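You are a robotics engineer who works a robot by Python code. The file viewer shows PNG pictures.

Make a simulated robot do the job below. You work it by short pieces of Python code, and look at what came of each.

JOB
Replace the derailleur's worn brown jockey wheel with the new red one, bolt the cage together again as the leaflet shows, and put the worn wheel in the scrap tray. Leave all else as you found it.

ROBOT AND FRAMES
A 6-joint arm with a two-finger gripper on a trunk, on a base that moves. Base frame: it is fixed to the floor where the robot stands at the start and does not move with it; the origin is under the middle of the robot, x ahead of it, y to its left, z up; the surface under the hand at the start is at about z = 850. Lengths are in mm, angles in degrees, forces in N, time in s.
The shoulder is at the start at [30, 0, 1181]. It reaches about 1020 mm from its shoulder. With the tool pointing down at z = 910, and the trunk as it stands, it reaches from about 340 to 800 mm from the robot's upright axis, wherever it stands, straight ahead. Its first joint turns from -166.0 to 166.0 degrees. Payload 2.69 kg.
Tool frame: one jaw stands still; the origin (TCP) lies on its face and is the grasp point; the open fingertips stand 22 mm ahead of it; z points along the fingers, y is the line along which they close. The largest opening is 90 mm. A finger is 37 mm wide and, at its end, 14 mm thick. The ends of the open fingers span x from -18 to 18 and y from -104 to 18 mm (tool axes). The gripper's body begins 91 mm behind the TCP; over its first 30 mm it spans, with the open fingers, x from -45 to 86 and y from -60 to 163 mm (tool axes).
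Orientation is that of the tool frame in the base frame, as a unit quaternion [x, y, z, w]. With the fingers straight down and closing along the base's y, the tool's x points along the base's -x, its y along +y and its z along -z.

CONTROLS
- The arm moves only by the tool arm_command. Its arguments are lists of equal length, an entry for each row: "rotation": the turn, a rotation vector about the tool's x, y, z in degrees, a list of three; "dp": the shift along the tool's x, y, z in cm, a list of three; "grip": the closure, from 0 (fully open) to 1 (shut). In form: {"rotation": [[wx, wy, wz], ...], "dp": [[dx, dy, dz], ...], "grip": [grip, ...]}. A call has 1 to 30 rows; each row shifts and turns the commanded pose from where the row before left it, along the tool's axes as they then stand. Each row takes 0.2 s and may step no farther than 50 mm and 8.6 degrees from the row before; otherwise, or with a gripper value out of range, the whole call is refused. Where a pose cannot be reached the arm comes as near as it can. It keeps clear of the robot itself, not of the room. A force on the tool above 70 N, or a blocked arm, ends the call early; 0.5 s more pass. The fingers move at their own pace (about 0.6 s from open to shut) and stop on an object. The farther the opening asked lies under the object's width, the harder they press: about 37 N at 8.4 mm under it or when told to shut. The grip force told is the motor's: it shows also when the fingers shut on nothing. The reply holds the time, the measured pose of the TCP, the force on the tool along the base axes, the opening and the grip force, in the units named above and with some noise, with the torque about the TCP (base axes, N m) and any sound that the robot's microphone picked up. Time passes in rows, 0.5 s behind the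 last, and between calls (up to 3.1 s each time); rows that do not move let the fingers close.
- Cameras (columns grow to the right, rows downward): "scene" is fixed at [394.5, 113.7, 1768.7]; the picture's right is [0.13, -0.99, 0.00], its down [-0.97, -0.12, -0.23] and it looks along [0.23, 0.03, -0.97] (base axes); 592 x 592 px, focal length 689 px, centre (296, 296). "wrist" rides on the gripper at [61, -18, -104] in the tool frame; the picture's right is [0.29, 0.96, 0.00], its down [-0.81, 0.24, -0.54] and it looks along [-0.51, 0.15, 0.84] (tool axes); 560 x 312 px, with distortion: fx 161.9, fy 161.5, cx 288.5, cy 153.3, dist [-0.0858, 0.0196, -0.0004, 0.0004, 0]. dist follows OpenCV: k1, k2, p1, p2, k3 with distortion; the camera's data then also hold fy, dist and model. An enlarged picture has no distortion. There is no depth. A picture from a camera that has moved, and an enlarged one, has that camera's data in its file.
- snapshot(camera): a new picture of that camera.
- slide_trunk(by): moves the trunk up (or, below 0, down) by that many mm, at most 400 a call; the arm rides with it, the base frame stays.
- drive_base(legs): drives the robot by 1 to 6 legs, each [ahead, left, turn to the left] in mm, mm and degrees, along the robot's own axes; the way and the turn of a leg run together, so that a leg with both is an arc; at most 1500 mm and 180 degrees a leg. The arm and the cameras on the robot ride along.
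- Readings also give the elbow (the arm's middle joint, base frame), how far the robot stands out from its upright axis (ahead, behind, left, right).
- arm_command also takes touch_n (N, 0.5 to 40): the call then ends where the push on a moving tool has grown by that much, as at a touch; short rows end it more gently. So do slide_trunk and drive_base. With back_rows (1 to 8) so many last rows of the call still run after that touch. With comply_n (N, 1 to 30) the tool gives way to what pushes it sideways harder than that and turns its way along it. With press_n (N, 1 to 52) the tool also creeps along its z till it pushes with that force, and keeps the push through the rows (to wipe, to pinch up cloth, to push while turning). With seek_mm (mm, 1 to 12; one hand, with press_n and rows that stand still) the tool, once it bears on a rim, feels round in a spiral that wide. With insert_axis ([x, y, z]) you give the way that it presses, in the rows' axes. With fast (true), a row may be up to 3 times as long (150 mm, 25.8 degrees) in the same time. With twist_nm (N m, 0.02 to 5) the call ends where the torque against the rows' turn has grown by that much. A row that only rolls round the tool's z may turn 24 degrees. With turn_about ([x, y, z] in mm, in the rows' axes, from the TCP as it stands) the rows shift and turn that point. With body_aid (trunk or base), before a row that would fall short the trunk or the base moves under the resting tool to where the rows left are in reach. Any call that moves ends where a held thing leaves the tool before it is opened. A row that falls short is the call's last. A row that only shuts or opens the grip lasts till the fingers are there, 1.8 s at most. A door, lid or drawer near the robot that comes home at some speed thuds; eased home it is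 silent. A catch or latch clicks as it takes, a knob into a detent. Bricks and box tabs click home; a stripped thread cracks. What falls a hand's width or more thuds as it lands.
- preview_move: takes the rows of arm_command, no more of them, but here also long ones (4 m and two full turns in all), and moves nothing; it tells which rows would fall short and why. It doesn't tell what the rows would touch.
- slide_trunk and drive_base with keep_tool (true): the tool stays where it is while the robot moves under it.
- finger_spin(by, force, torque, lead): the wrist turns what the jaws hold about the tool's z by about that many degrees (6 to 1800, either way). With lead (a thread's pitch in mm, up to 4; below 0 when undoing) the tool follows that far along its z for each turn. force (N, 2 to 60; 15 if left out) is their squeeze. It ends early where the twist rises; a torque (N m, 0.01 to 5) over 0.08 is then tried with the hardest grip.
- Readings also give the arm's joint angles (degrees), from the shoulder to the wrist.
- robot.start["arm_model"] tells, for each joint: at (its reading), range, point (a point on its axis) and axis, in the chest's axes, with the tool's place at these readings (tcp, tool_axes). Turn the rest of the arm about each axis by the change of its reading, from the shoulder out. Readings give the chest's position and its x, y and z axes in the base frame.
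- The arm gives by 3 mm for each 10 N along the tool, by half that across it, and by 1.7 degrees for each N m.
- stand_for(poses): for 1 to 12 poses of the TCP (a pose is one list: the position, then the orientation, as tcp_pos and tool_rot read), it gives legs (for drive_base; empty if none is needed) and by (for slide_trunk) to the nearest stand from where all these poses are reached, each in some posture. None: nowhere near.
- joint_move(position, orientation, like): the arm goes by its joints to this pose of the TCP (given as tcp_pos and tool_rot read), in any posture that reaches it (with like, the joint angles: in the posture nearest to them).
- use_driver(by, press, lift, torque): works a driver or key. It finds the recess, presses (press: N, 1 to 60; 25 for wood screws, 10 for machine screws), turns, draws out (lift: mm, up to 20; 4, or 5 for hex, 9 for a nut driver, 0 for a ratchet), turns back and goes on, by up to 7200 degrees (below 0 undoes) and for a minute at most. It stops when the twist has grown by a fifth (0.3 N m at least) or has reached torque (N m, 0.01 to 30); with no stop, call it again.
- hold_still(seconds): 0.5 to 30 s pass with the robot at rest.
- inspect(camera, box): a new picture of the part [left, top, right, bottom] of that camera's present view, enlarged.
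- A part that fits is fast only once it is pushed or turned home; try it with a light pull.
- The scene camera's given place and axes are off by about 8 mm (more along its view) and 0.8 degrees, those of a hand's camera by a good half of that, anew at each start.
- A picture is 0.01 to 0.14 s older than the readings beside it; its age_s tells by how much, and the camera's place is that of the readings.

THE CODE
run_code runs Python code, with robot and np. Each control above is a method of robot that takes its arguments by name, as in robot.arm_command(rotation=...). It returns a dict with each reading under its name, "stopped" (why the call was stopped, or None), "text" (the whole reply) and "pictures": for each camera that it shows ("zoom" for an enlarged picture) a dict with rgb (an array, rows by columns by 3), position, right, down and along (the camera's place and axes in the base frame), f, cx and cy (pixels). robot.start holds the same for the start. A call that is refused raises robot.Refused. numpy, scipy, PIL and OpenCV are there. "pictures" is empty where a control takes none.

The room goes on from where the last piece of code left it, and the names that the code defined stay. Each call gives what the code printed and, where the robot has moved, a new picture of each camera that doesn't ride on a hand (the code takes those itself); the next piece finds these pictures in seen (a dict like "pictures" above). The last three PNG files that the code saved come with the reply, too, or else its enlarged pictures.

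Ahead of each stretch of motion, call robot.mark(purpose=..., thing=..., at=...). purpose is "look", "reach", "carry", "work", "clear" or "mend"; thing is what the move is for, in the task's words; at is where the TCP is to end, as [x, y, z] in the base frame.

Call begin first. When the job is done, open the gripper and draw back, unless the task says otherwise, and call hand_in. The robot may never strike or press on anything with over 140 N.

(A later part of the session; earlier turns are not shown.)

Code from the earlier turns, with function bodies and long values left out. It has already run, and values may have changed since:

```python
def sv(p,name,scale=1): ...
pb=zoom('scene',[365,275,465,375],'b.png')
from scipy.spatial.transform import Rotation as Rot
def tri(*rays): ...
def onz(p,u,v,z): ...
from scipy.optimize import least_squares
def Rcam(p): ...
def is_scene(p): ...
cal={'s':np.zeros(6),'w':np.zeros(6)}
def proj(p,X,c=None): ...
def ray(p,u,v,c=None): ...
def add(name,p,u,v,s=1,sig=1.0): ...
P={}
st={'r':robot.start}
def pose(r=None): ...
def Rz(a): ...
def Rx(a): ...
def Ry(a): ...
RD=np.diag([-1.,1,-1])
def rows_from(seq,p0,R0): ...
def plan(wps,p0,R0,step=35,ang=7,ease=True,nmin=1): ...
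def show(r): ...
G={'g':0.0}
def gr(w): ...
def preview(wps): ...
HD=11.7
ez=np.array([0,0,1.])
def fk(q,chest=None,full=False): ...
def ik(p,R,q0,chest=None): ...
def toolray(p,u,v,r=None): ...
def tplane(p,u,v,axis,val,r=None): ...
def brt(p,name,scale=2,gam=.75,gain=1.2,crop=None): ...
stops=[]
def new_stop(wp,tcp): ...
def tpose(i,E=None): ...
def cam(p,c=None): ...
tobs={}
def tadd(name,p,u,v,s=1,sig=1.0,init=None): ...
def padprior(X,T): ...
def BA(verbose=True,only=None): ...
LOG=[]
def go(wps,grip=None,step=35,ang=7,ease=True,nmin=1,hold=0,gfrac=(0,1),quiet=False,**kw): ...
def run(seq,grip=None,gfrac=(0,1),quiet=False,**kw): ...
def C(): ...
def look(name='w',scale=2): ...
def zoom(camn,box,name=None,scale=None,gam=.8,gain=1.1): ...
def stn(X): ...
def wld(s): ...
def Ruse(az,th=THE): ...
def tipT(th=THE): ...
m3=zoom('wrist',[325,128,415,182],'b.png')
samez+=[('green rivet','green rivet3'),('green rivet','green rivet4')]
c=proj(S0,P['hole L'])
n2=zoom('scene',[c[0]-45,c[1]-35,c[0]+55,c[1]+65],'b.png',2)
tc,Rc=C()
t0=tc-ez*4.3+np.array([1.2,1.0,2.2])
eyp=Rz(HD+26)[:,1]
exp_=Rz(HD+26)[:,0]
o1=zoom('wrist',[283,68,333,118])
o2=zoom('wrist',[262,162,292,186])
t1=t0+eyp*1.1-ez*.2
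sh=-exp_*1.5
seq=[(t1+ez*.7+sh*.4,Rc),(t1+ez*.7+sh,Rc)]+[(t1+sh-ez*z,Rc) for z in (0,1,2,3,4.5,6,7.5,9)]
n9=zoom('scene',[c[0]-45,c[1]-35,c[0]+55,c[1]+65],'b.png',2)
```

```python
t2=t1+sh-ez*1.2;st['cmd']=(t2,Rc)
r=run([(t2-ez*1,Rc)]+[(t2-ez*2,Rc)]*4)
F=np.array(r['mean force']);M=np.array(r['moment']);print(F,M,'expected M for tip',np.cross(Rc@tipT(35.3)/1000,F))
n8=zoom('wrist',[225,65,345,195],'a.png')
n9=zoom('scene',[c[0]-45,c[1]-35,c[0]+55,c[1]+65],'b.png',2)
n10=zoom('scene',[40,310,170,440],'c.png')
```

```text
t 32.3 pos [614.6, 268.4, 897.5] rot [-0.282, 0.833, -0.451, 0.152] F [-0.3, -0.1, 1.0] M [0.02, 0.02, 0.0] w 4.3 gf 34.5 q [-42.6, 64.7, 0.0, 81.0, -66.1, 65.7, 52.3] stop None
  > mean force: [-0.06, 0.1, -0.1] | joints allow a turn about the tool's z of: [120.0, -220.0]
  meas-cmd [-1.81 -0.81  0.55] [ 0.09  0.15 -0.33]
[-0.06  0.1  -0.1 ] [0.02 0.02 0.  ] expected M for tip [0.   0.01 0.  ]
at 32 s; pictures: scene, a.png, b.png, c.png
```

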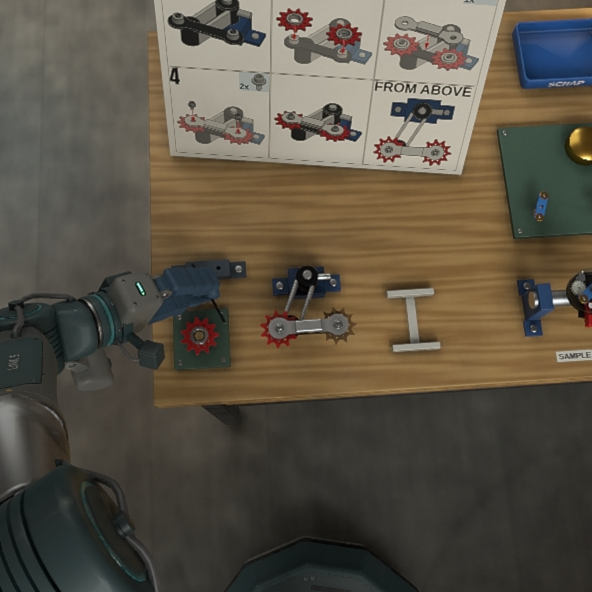

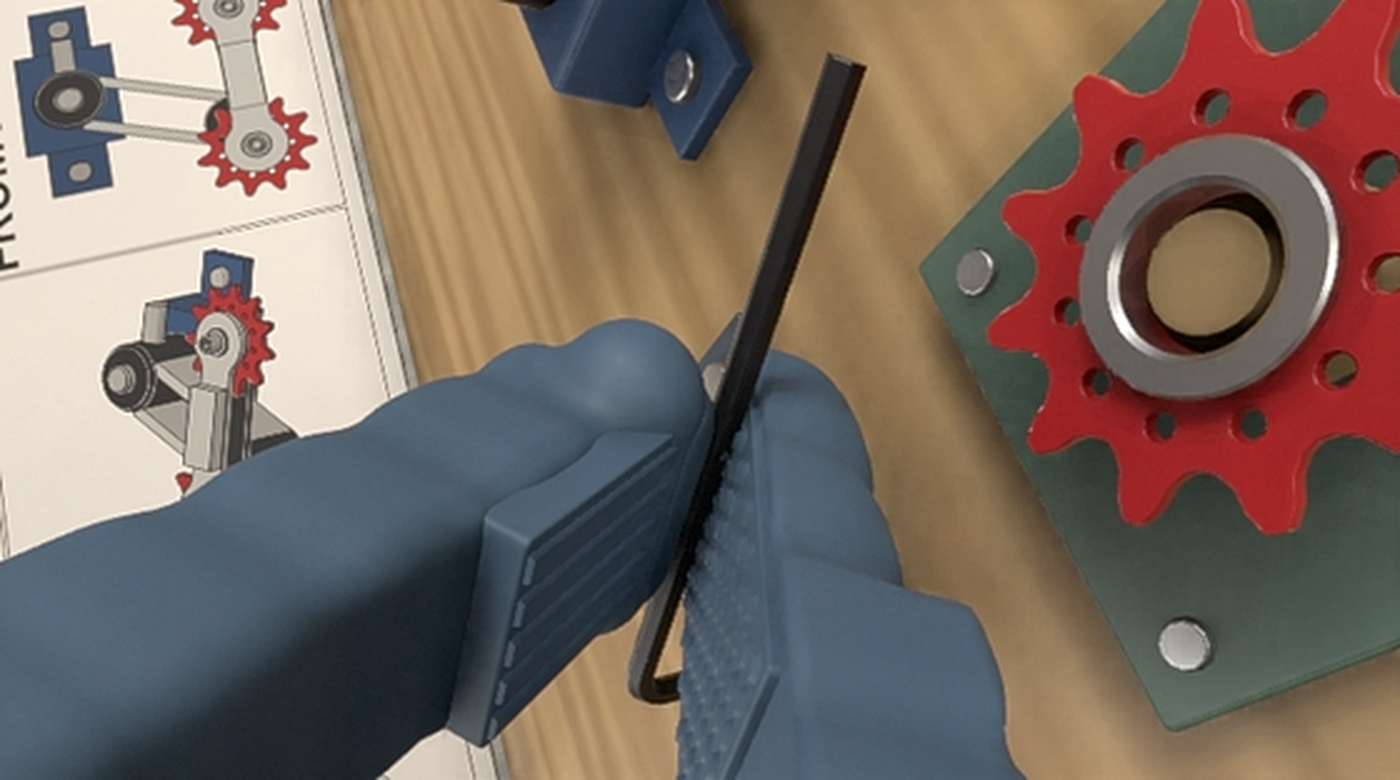

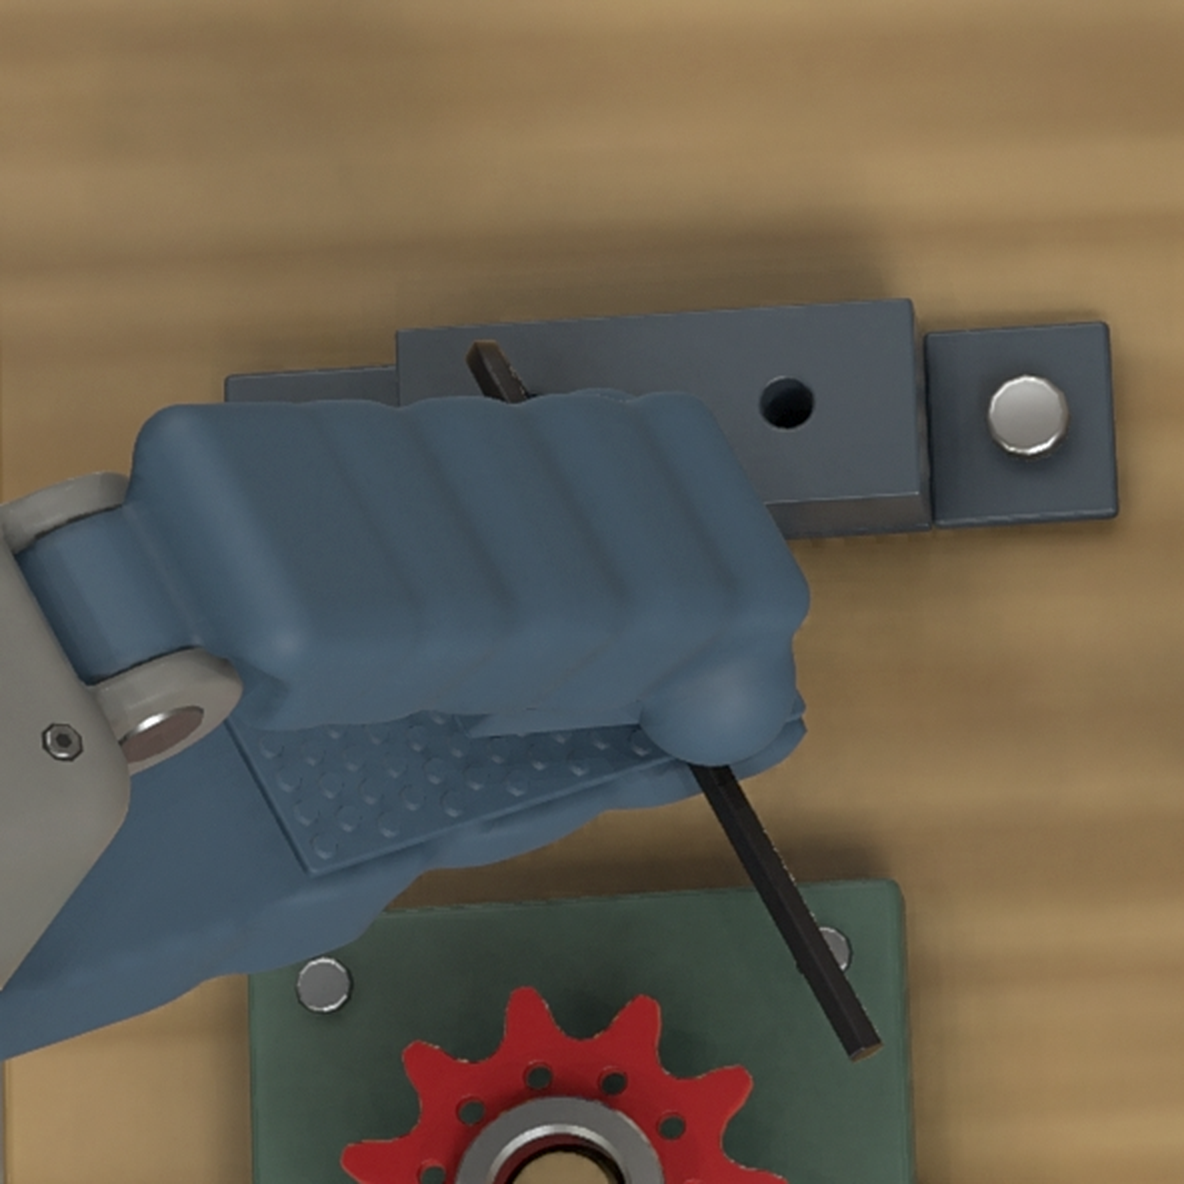

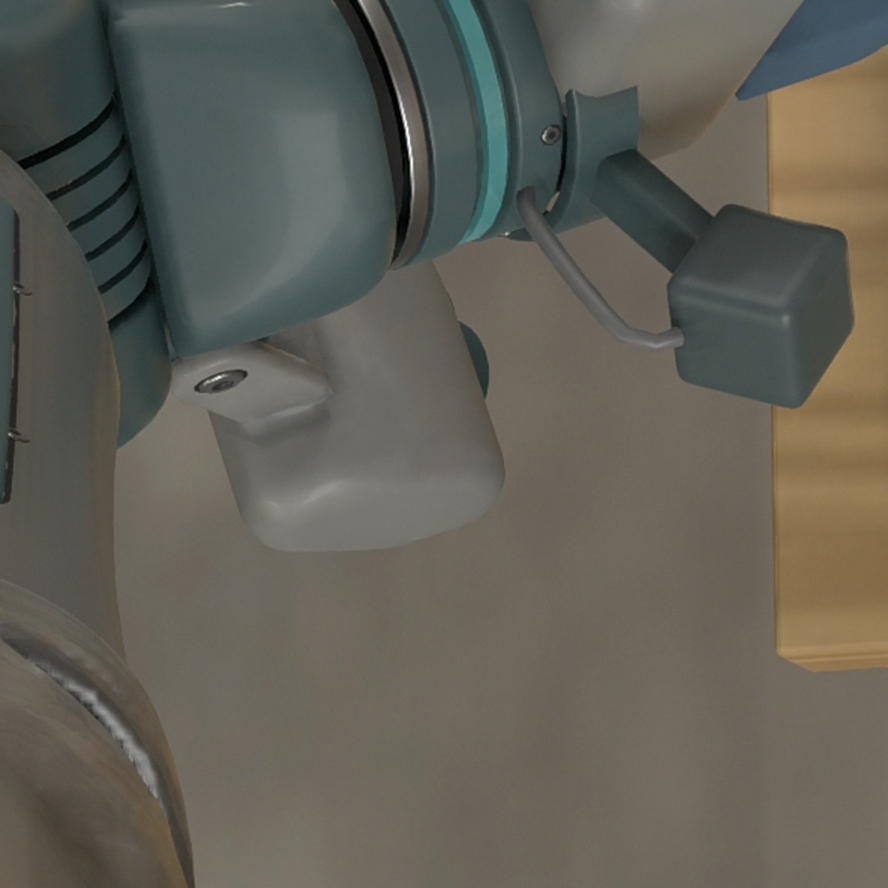

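```python
brt(n9,'a.png',14,.4,1.2,crop=(368,176,420,228))
brt(m3,'b.png',14,.4,1.2,crop=(131,175,183,222))
o,d=ray(n9,394,201);print(np.degrees(np.arccos(-d[2])),n9['f']/np.linalg.norm(P['hole R']-o)*14)
for z in (0,8,10,12,16):print(z,(proj(n9,P['hole R']-ez*z)-[368,176])*14)
```

```text
17.91819696407395 60.060358071605144
0 [362.42 347.69]
8 [412.06 487.24]
10 [424.34 521.77]
12 [436.58 556.16]
16 [460.89 624.53]
at 32 s; pictures: a.png, b.png
```

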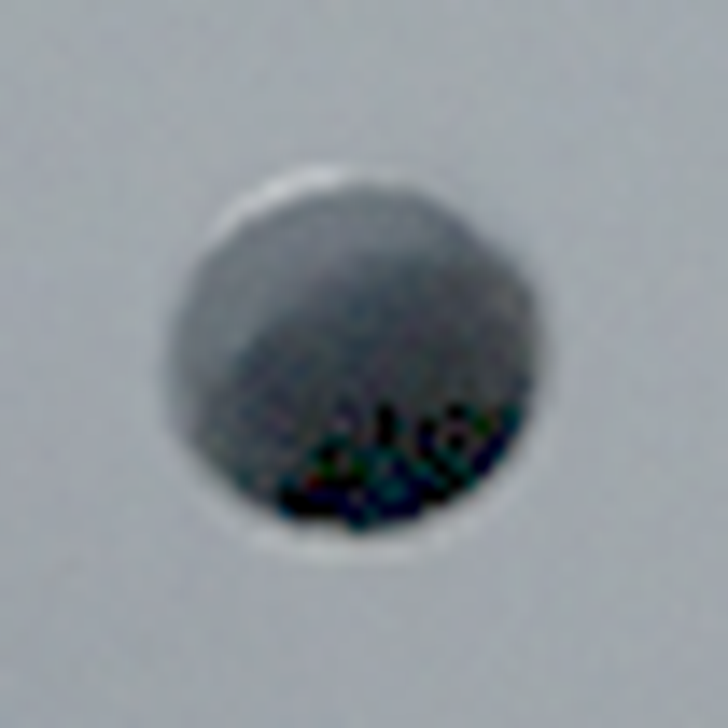

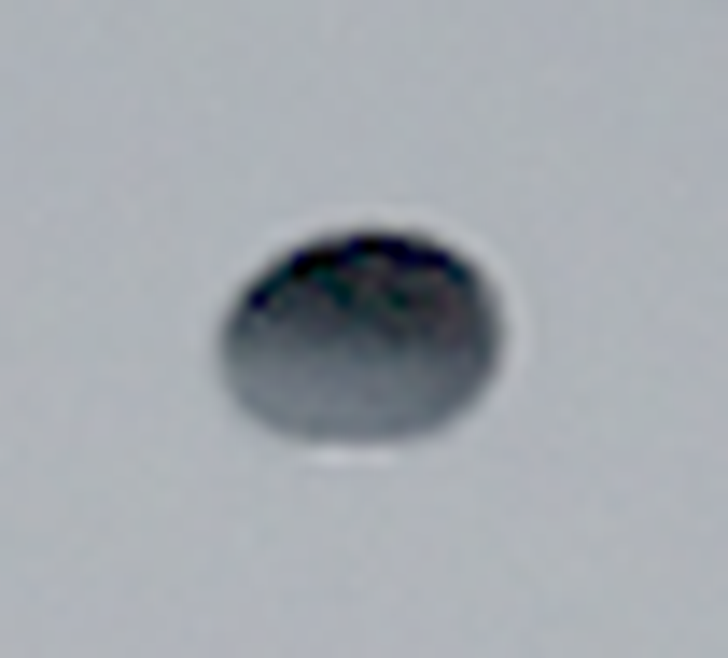

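```python
t3,Rc=C()
seq=[(t3-ez*z-eyp*z*.02,Rc) for z in (1.5,3,4.5,6,7,8)]
r=run(seq,touch_n=4)
print(pose()[0]-t3)
n11=zoom('wrist',[225,65,345,195],'a.png')
n12=zoom('scene',[c[0]-45,c[1]-35,c[0]+55,c[1]+65],'b.png',2)
```

```text
t 33.9 pos [616.9, 268.9, 890.4] rot [-0.282, 0.833, -0.451, 0.152] F [-0.9, 0.5, 0.3] M [0.01, 0.03, 0.02] w 4.3 gf 34.3 q [-42.5, 65.7, 0.0, 80.4, -66.3, 65.6, 52.7] stop None
  > joints allow a turn about the tool's z of: [120.0, -220.0]
  meas-cmd [ 0.39 -0.18  1.45] [ 0.09  0.15 -0.33]
[ 0.49 -0.31 -6.55]
at 34 s; pictures: scene, a.png, b.png
```

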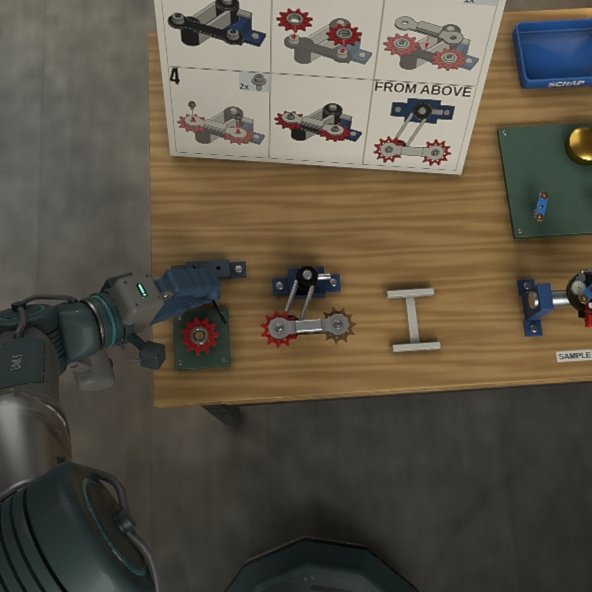

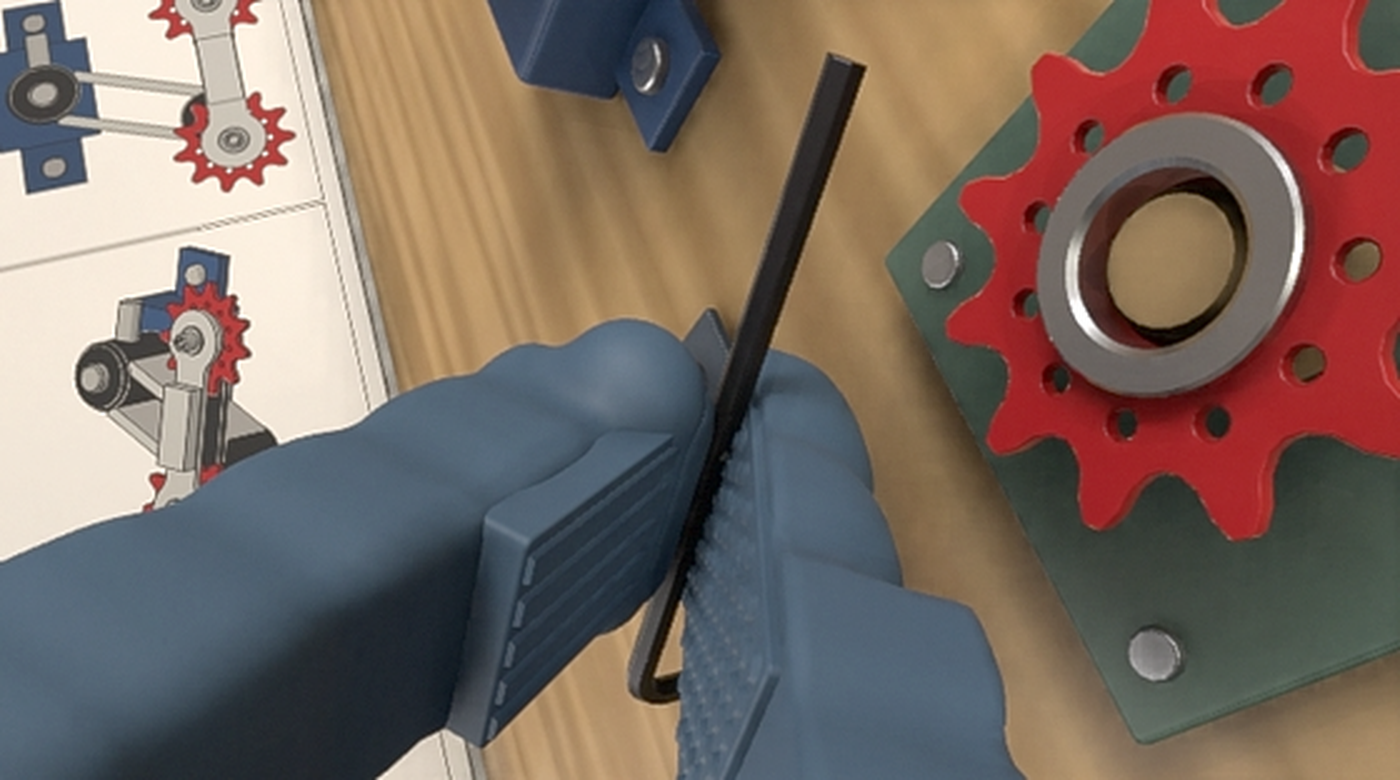

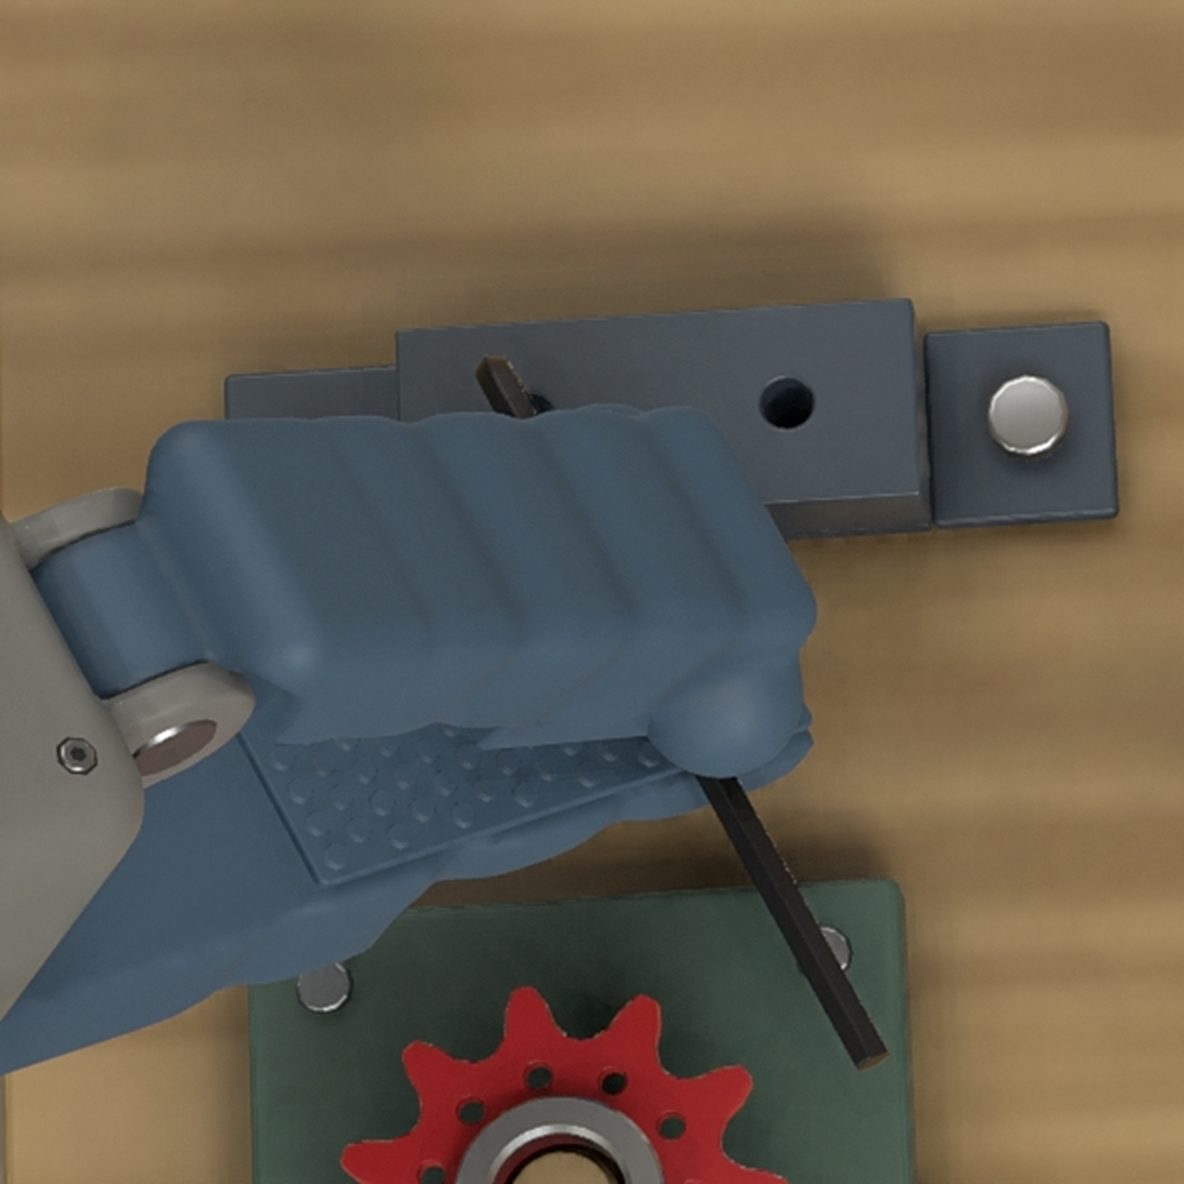

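```python
def about(t,R,pt,axis,deg):
    Q=Rot.from_rotvec(np.array(axis)/np.linalg.norm(axis)*np.radians(deg)).as_matrix();return pt+Q@(t-pt),Q@R
t4,Rc=C()
piv=t4+Rc@np.array([-36.2,-0.4,3.8])-ez*28
print(piv,P['hole L'])
seq=[about(t4,Rc,piv,eyp,-a) for a in (1.5,3,4.5,5.5,6.5)]
r=run(seq,touch_n=4)
t5,R5=C()
robot.mark(purpose='clear',thing='hex key',at=(t5+R5@np.array([0,3,-45])).tolist())
rot,dp=rows_from([(t5,R5),(t5+R5@[0,1.5,0],R5),(t5+R5@[0,3,-1],R5)],t5,R5)
r=robot.arm_command(rotation=rot,dp=dp,grip=[gr(16)]*3);st['r']=r;st['cmd']=(t5+R5@[0,3,-1],R5);G['g']=gr(16);show(r)
n13=zoom('wrist',[225,65,345,195],'a.png')
n14=zoom('scene',[c[0]-45,c[1]-35,c[0]+55,c[1]+65],'b.png',2)
```

```text
[647.23 288.53 859.22] [649.55 285.34 866.62]
t 35.4 pos [614.3, 267.7, 887.0] rot [-0.255, 0.842, -0.431, 0.2] F [-0.6, -0.6, -0.4] M [0.0, 0.01, 0.0] w 4.3 gf 34.5 q [-42.7, 64.5, 0.0, 84.6, -70.7, 62.4, 62.8] stop None
  > joints allow a turn about the tool's z of: [110.0, -230.0]
  meas-cmd [0.27 0.53 2.34] [ 0.54  0.14 -0.33]
t 36.6 pos [610.8, 269.4, 883.9] rot [-0.255, 0.841, -0.433, 0.2] F [-0.5, -0.4, 0.6] M [0.02, 0.02, 0.04] w 16.0 gf 0.0 q [-43.0, 64.8, 0.0, 84.2, -70.5, 62.6, 62.7] stop None
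  > joints allow a turn about the tool's z of: [110.0, -230.0]
at 37 s; pictures: scene, a.png, b.png
```

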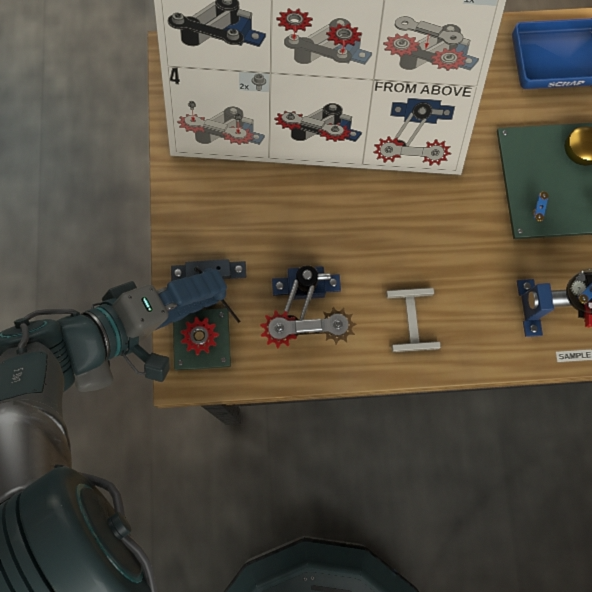

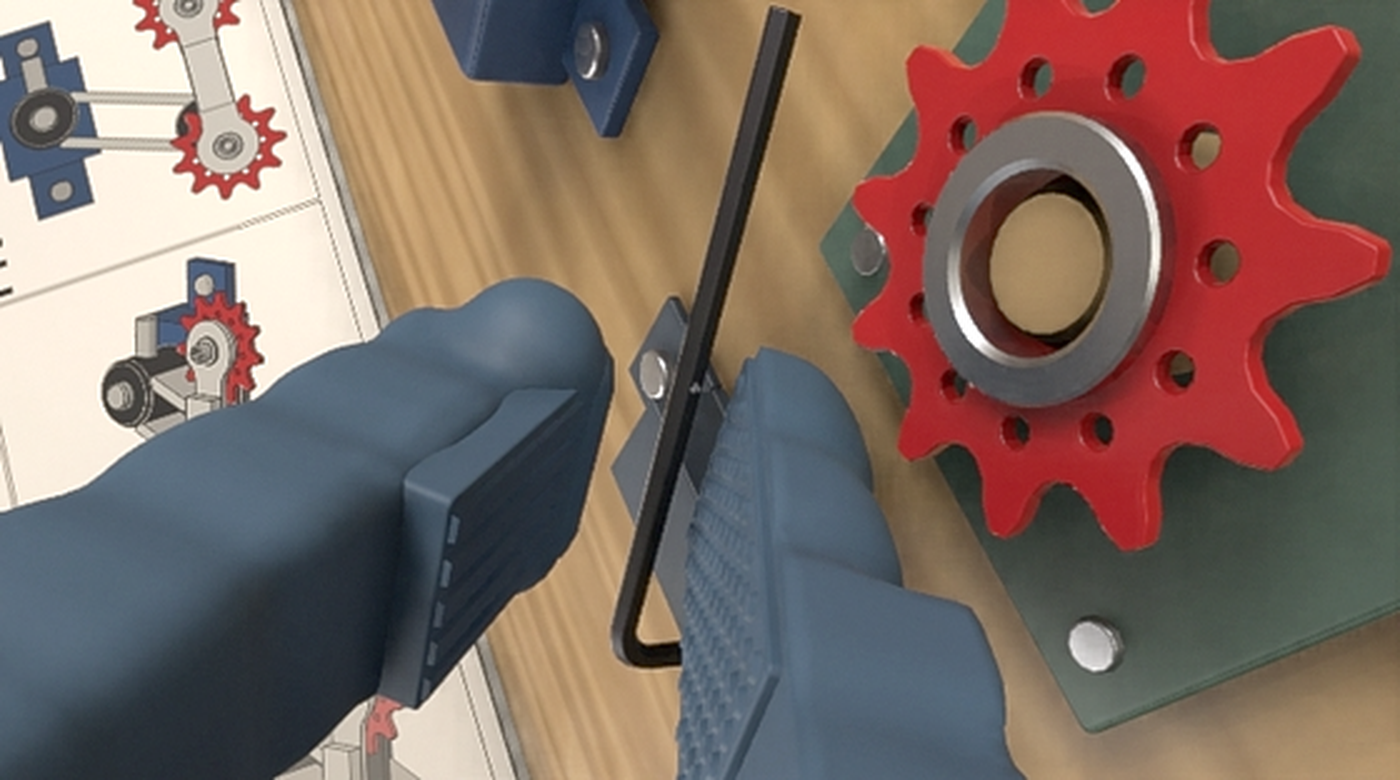

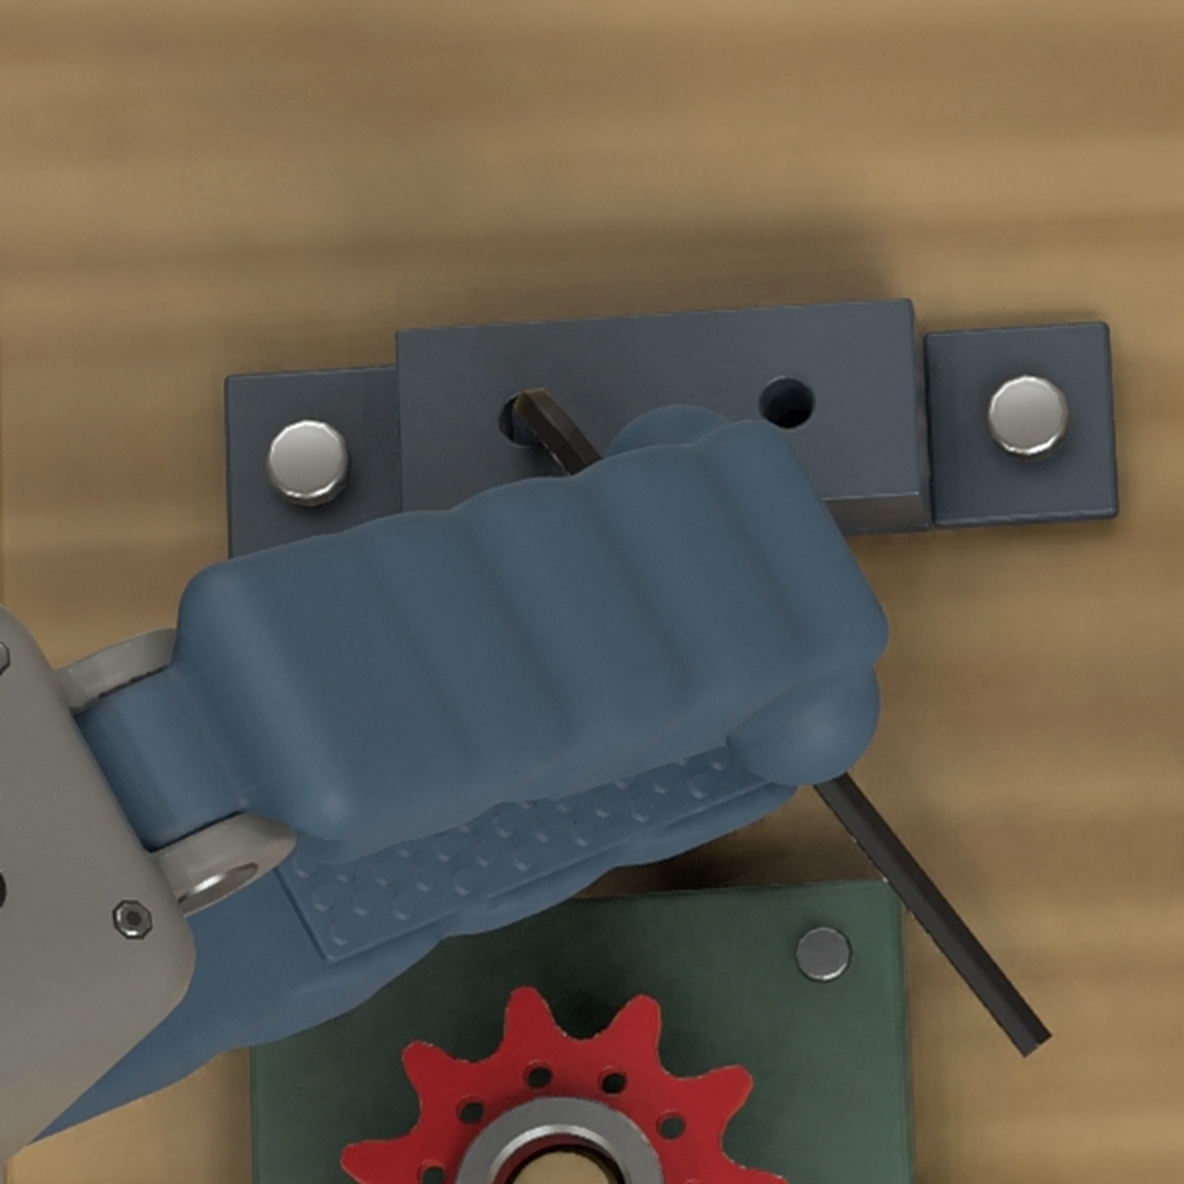

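```python
def solve_stop(items,sig=1.0):
    """fit the newest stop's pose error to known points; items: (name or xyz, pic, u, v, scale)"""
    i=items[0][1]['stop']
    def f(e):
        E={i:e};r=[]
        for n,p,u,v,s in items:
            X=P[n] if isinstance(n,str) else n
            r+=list((proj(p,X,{**cal,'E':E})-[u/s,v/s])/sig)
        return np.r_[r,e/([.8]*3+[.1]*3)]
    s=least_squares(f,np.zeros(6));stops[i]['e']=s.x;print('stop',i,'e',s.x,'res',np.round(s.fun[:-6]*sig,1))
solve_stop([('green rivet3',n13,868,252,2.5),('green rivet4',n13,1095,645,2.5),('holder rivet R',n13,654,375,2.5)])
print('end',tri(ray(n13,786/2.5,11/2.5),ray(n14,1038/2,1046/2)),'bend',tri(ray(n13,622/2.5,655/2.5),ray(n14,531/2,397/2)))
t5,R5=C()
r=go([(t5+R5@[0,0,-14],R5),(t5+R5@[0,-3,-40],R5)],step=10,ease=False)
n15=zoom('wrist',[235,50,365,195],'a.png')
n16=zoom('scene',[c[0]-35,c[1]-25,c[0]+65,c[1]+75],'b.png',2)
```

```text
stop 17 e [ 0.6   1.72  0.24  0.03  0.01 -0.01] res [ 0.4 -0.2 -0.5  0.7  0.3  0.6]
end (array([583.52, 214.93, 869.93]), [0.039185745061582226, 0.03918574506165158]) bend (array([646.24, 281.07, 886.99]), [0.5771435860108495, 0.5771435860107824])
t 37.9 pos [589.7, 292.3, 909.7] rot [-0.255, 0.842, -0.431, 0.199] F [-0.2, -0.7, 0.0] M [-0.02, -0.02, 0.01] w 16.0 gf 0.0 q [-45.9, 61.9, 0.0, 85.7, -67.5, 64.5, 61.9] stop None
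  > joints allow a turn about the tool's z of: [110.0, -230.0]
  meas-cmd [-1.3  -0.53  2.85] [ 0.51  0.23 -0.38]
at 38 s; pictures: scene, a.png, b.png
```

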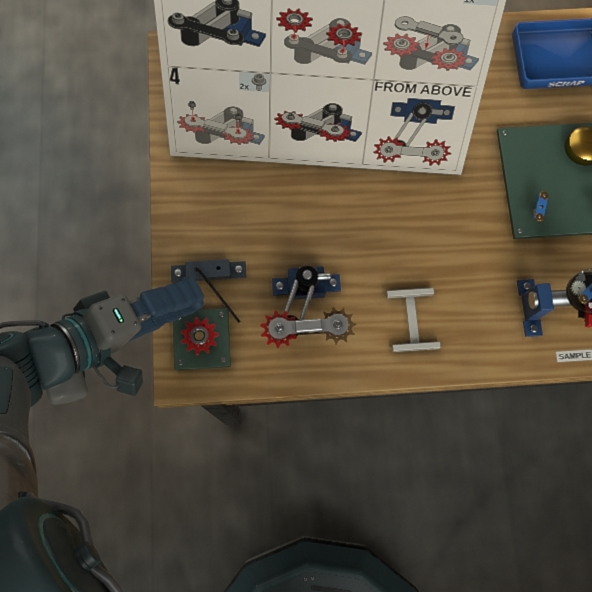

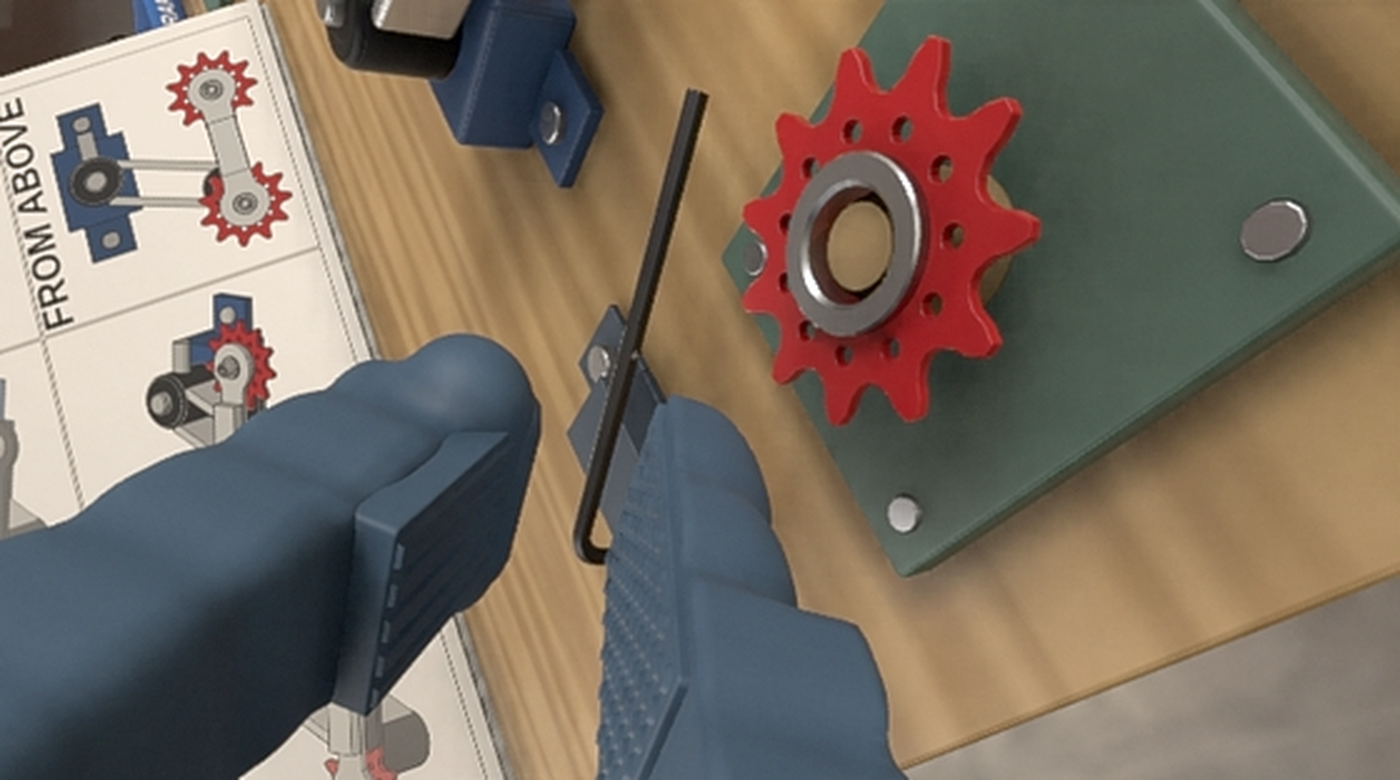

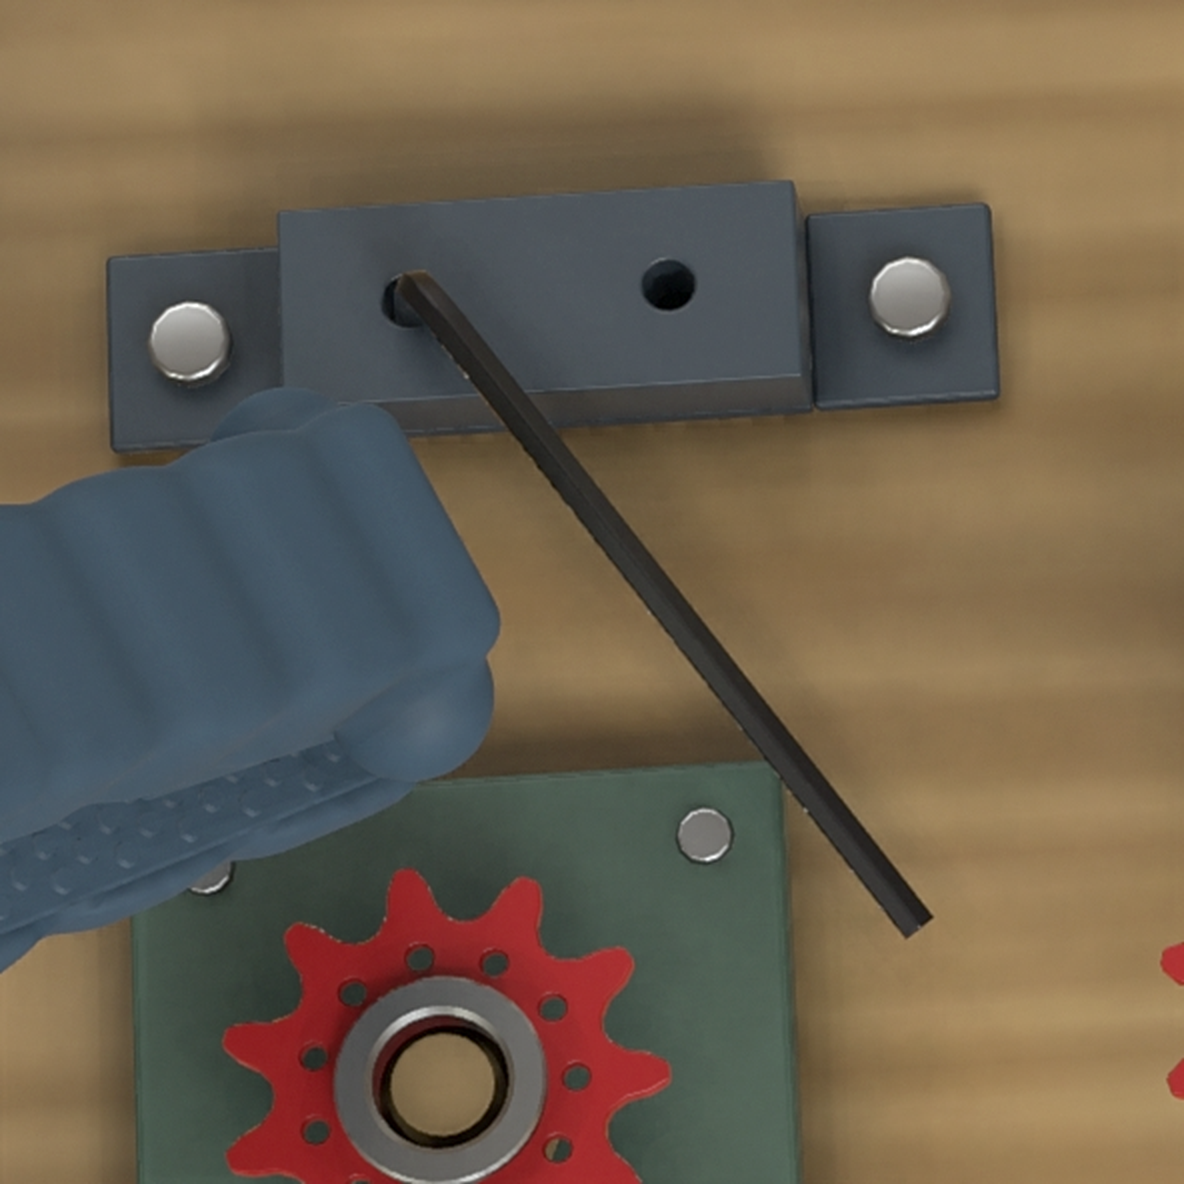

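```python
solve_stop([('green rivet3',n15,756,256,2.5),('green rivet4',n15,904,513,2.5),('holder rivet R',n15,599,362,2.5),('green rivet2',n15,1274,231,2.5)])
KE=tri(ray(n15,698/2.5,92/2.5),ray(n16,920/2,928/2));print(KE,tri(ray(n15,698/2.5,92/2.5),ray(n16,920/2,928/2),ray(n13,786/2.5,11/2.5)))
KB=tri(ray(n15,579/2.5,556/2.5),ray(n16,409/2,274/2));print(KB)
KE=KE[0];KB=KB[0];v=KB-KE;yawk=np.degrees(np.arctan2(v[1],v[0]));print(np.linalg.norm(v),yawk,np.degrees(np.arcsin(v[2]/np.linalg.norm(v))))
Ri=Rz(yawk-180)@RD
ti=KB-Ri@np.array([11,-2.5,1.5])
off=np.mean([np.array(b)-a[0] for a,b in LOG[-4:]],0);print('offset',off)
st['cmd']=(st['cmd'][0]+np.array([-.3,0,2]),st['cmd'][1])
wps=[(wld([92,322,945]),Rz(25)@Rx(-35)@RD),(wld([100,312,960]),Rz(-25)@Rx(-8)@RD),(wld([115,303,955]),Rz(-90)@RD),(ti+ez*42,Ri)]
preview(wps+[(ti,Ri)])
robot.mark(purpose='reach',thing='hex key',at=ti.tolist())
r=go(wps,step=25,ang=8,grip=gr(13))
n17=zoom('wrist',[225,65,345,195],'a.png')
n18=zoom('wrist',[150,0,430,200],'b.png')
```

```text
stop 18 e [ 0.68  0.45  0.02  0.01 -0.    0.02] res [ 0.1  0.2 -0.3 -0.3  0.3  0.7 -0.   0.1]
(array([583.59, 214.96, 870.21]), [0.15147449286068632, 0.15147449286082396]) (array([583.57, 214.94, 870.06]), [0.23290012967418564, 0.09496962242004714, 0.15361267613852211])
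(array([646.54, 281.67, 887.51]), [0.40156128556090037, 0.4015612855608679])
93.34130860438508 46.654818769338526 10.679226259798154
offset [-0.61 -0.25  1.8 ]
every row is in reach
t 43.6 pos [641.2, 272.1, 930.5] rot [0.918, 0.396, -0.001, -0.003] F [0.6, 0.2, 0.0] M [0.0, -0.01, 0.0] w 13.2 gf 0.1 q [-23.8, 54.5, 0.0, 75.9, 0.5, 49.5, 156.9] stop None
  > joints allow a turn about the tool's z of: [10.0, -330.0]
  meas-cmd [ 0.39  0.15 -0.51] [0.27 0.24 0.01]
at 44 s; pictures: scene, a.png, b.png
```

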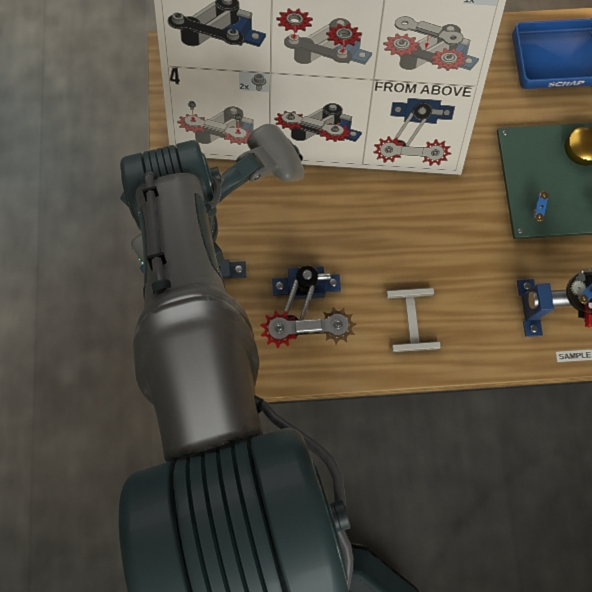

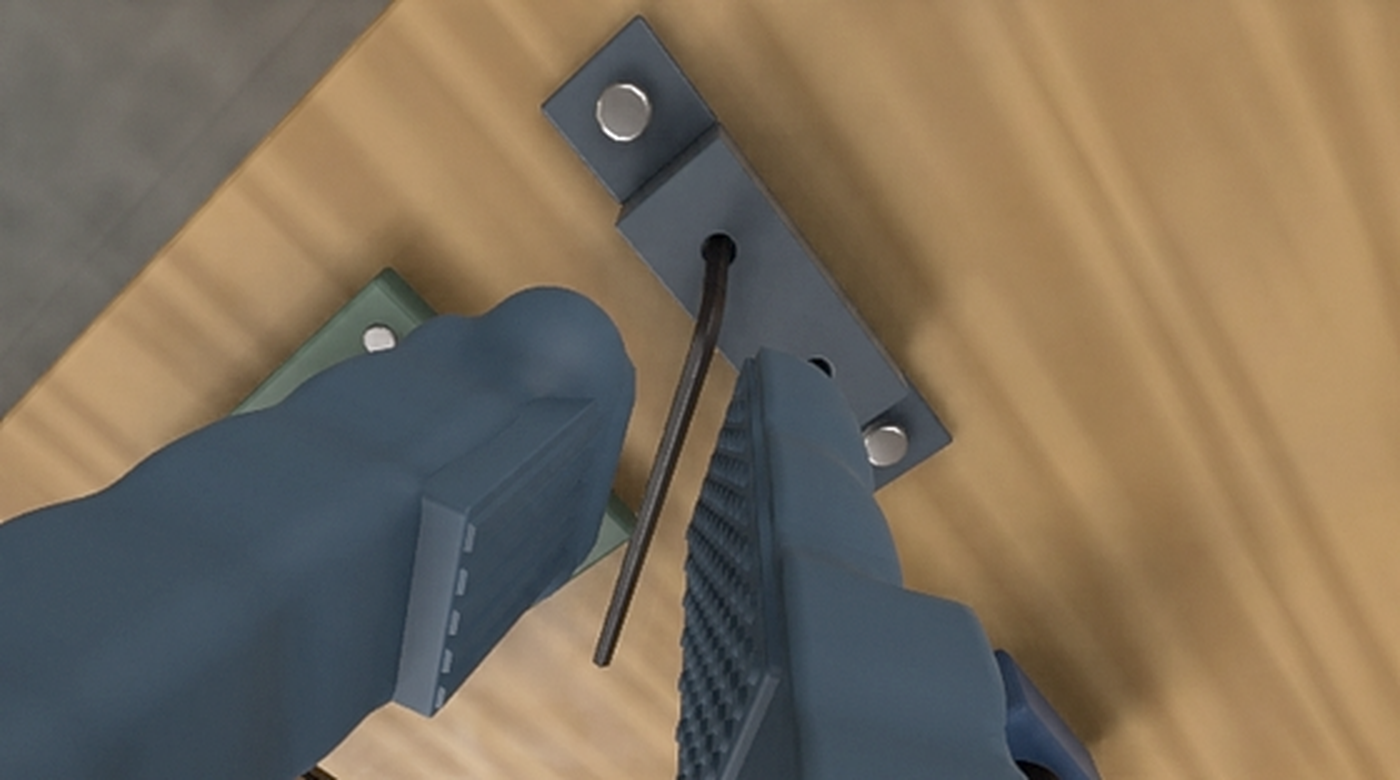

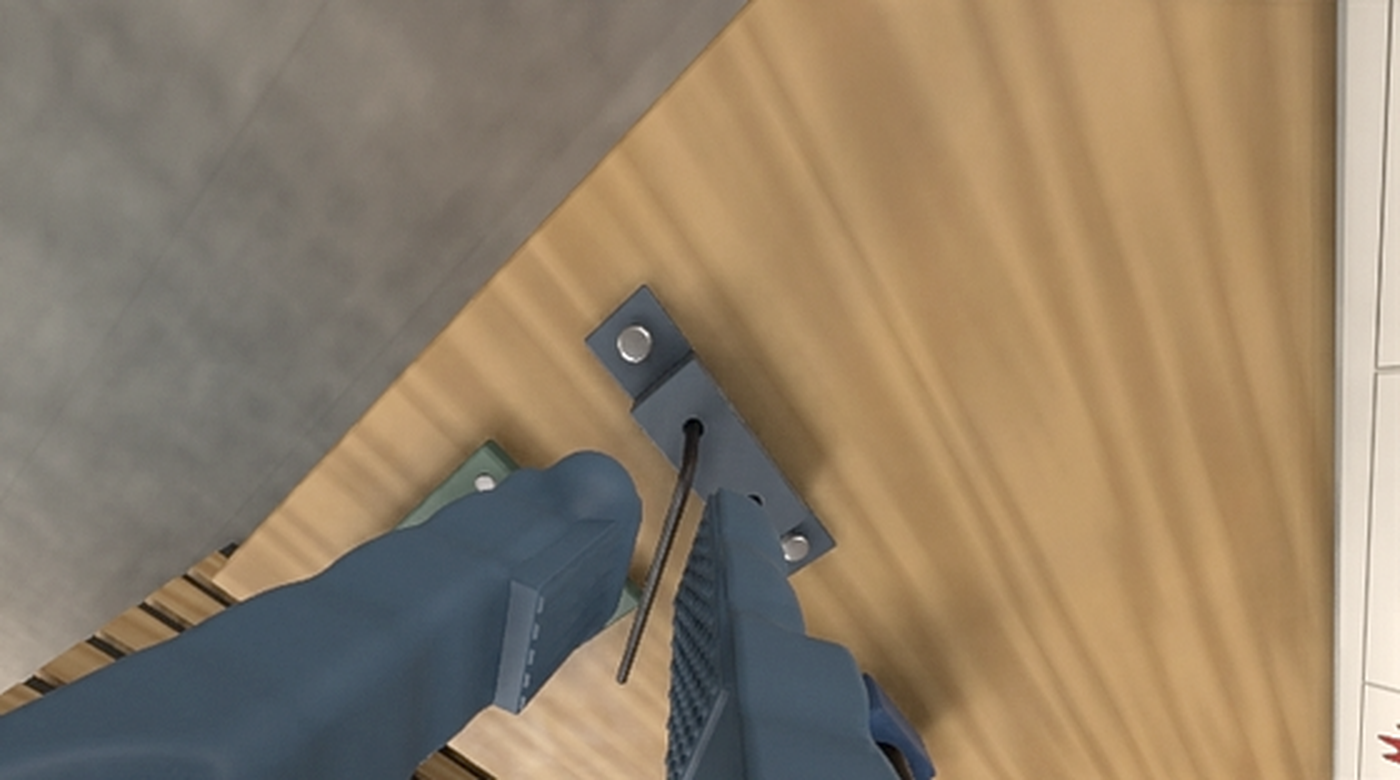

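```python
for n,p,u,v,s in [('green rivet3',n13,868,252,2.5),('green rivet4',n13,1095,645,2.5),('holder rivet R',n13,654,375,2.5),('green rivet3',n15,756,256,2.5),('green rivet4',n15,904,513,2.5),('holder rivet R',n15,599,362,2.5),('green rivet2',n15,1274,231,2.5),
 ('hole L',n17,718,249,2.5),('holder rivet R',n17,886,445,2.5),('holder foot corner',n17,951,439,2.5),('green rivet4',n17,379,338,2.5),('holder rivet L',n17,623,111,2.5),('holder rivet L',n16,189,340,2),('holder rivet L',m3,730,636,2.5),
 ('KE1',n15,698,92,2.5),('KE1',n16,920,928,2),('KE1',n13,786,11,2.5),('KE1',n17,602,662,2.5)]:add(n,p,u,v,s)
samez.append(('holder rivet R','holder rivet L'))
tobs['kbend'][1]=(n2,205+(376-32)/9,95+(302-38)/9,1)
BA(only=['hole L','hole R','ktip','kbend','KE1','holder rivet L','holder rivet R','green rivet4','bolt R','bolt L','pad nf','pad nr','label corner'])
KE=P['KE1'];KB=tri(ray(n15,579/2.5,556/2.5),ray(n16,409/2,274/2),ray(n17,709/2.5,318/2.5));print(KB);KB=KB[0]
t,R=tpose(len(stops)-1)
print('in tool: bend',R.T@(KB-t),'end',R.T@(KE-t),'hole',R.T@(P['hole L']-t),'tcp',t,C()[0])
```

```text
cal {'s': array([-3.31, -4.21, -1.6 ,  1.29,  0.14, -0.73]), 'w': array([ 1.47, -1.63, -0.79, -0.47,  0.11,  0.19])} sd [2.74 2.46 2.33 0.15 0.16 0.09 0.52 0.51 0.93 0.1  0.1  0.11] cost 43.15722664580798
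 stop e [ 0.  0. -0. -0. -0.  0.] tcp-camderived [ 0.72  1.01 -0.09]
 stop e [ 0.2   1.09  0.26  0.01  0.01 -0.  ] tcp-camderived [-1.66  3.06 -0.96]
 stop e [ 0.26 -0.14  0.    0.   -0.    0.  ] tcp-camderived [-0.28  1.34 -1.07]
 stop e [ 0.12 -0.12 -0.3   0.   -0.01 -0.  ] tcp-camderived [ 1.11  1.43 -0.85]
bolt R [587.84  86.21 925.6 ] sd [0.43 0.45 0.62] res [0.5 0.4 0.7 1.4 0.4 0.1]
bolt L [572.77 158.39 925.61] sd [0.46 0.43 0.65] res [0.3 0.2 0.5 0.1]
hole R [655.31 255.34 866.76] sd [0.45 0.47 0.65] res [0.8 0.1 0.7 0.6 0.2]
hole L [649.19 284.73 866.74] sd [0.46 0.48 0.64] res [0.6 0.4 0.4 0.5 0.1 0.2]
holder rivet R [660.81 228.82 856.42] sd [0.44 0.42 0.61] res [0.8 0.2 0.1 0.3 0.5 0.3]
label corner [ 606.42 -214.35  849.99] sd [0.83 1.01 1.78] res [0.4 0.3]
green rivet4 [581.23 297.29 860.72] sd [0.53 0.45 0.59] res [0.1 0.2 0.2 0.3 0.6 0.2 0.8]
holder rivet L [643.74 311.22 856.36] sd [0.5  0.51 0.65] res [0.1 0.3 0.5]
KE1 [583.28 214.24 870.35] sd [0.5  0.39 0.68] res [0.6 0.1 0.5 1.1]
pad nr [ 15.64   1.76 -46.33] sd [0.49 0.47 0.96] res [0.7]
pad nf [15.35  1.66 19.29] sd [0.38 0.45 1.12] res [0.2]
ktip [55.85 -0.48  3.76] sd [0.48 0.52 0.83] res [0.3 0.3]
kbend [-36.52  -0.37   4.33] sd [0.52 0.54 0.83] res [0.6 0.2]
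(array([645.79, 281.01, 888.09]), [0.348505744884864, 0.541152074800407, 0.3031996700620671])
in tool: bend [11.32 -2.87 43.  ] end [-80.19  -2.23  60.5 ] hole [16.3  -2.83 64.36] tcp [640.21 270.56 931.04] [640.81 271.95 931.01]
at 44 s; pictures: none, as the robot has not moved
```

```python
t,R=C()
Rv=R
seq=[(t+R@np.array([0,-1.5*min(1,z/15),z]),R) for z in (5,10,15,20,25,30,34,37,39,40.5,42,43,44,45)]
r=run(seq,touch_n=3.5)
print(R.T@(pose()[0]-t))
n19=zoom('wrist',[225,65,345,195],'a.png',gam=.6)
```

```text
t 47.2 pos [638.9, 272.9, 888.7] rot [0.918, 0.396, -0.002, -0.003] F [-2.1, 1.4, 1.9] M [0.01, 0.0, 0.02] w 13.2 gf 0.0 q [-23.9, 58.5, 0.0, 75.3, 0.5, 46.1, 157.1] stop stopped in row 14: the force on the tool changed by as much as was asked; the commanded pose now lies on the row's line, as far along as the tool got
  > joints allow a turn about the tool's z of: [10.0, -330.0] | stopped in row 14: the force on the tool changed by as much as was asked; the commanded pose now lies on the row's line, as far along as the tool got
  meas-cmd [0. 0. 0.] [0. 0. 0.]
[-0.62 -2.04 42.31]
at 47 s; pictures: scene, a.png
```

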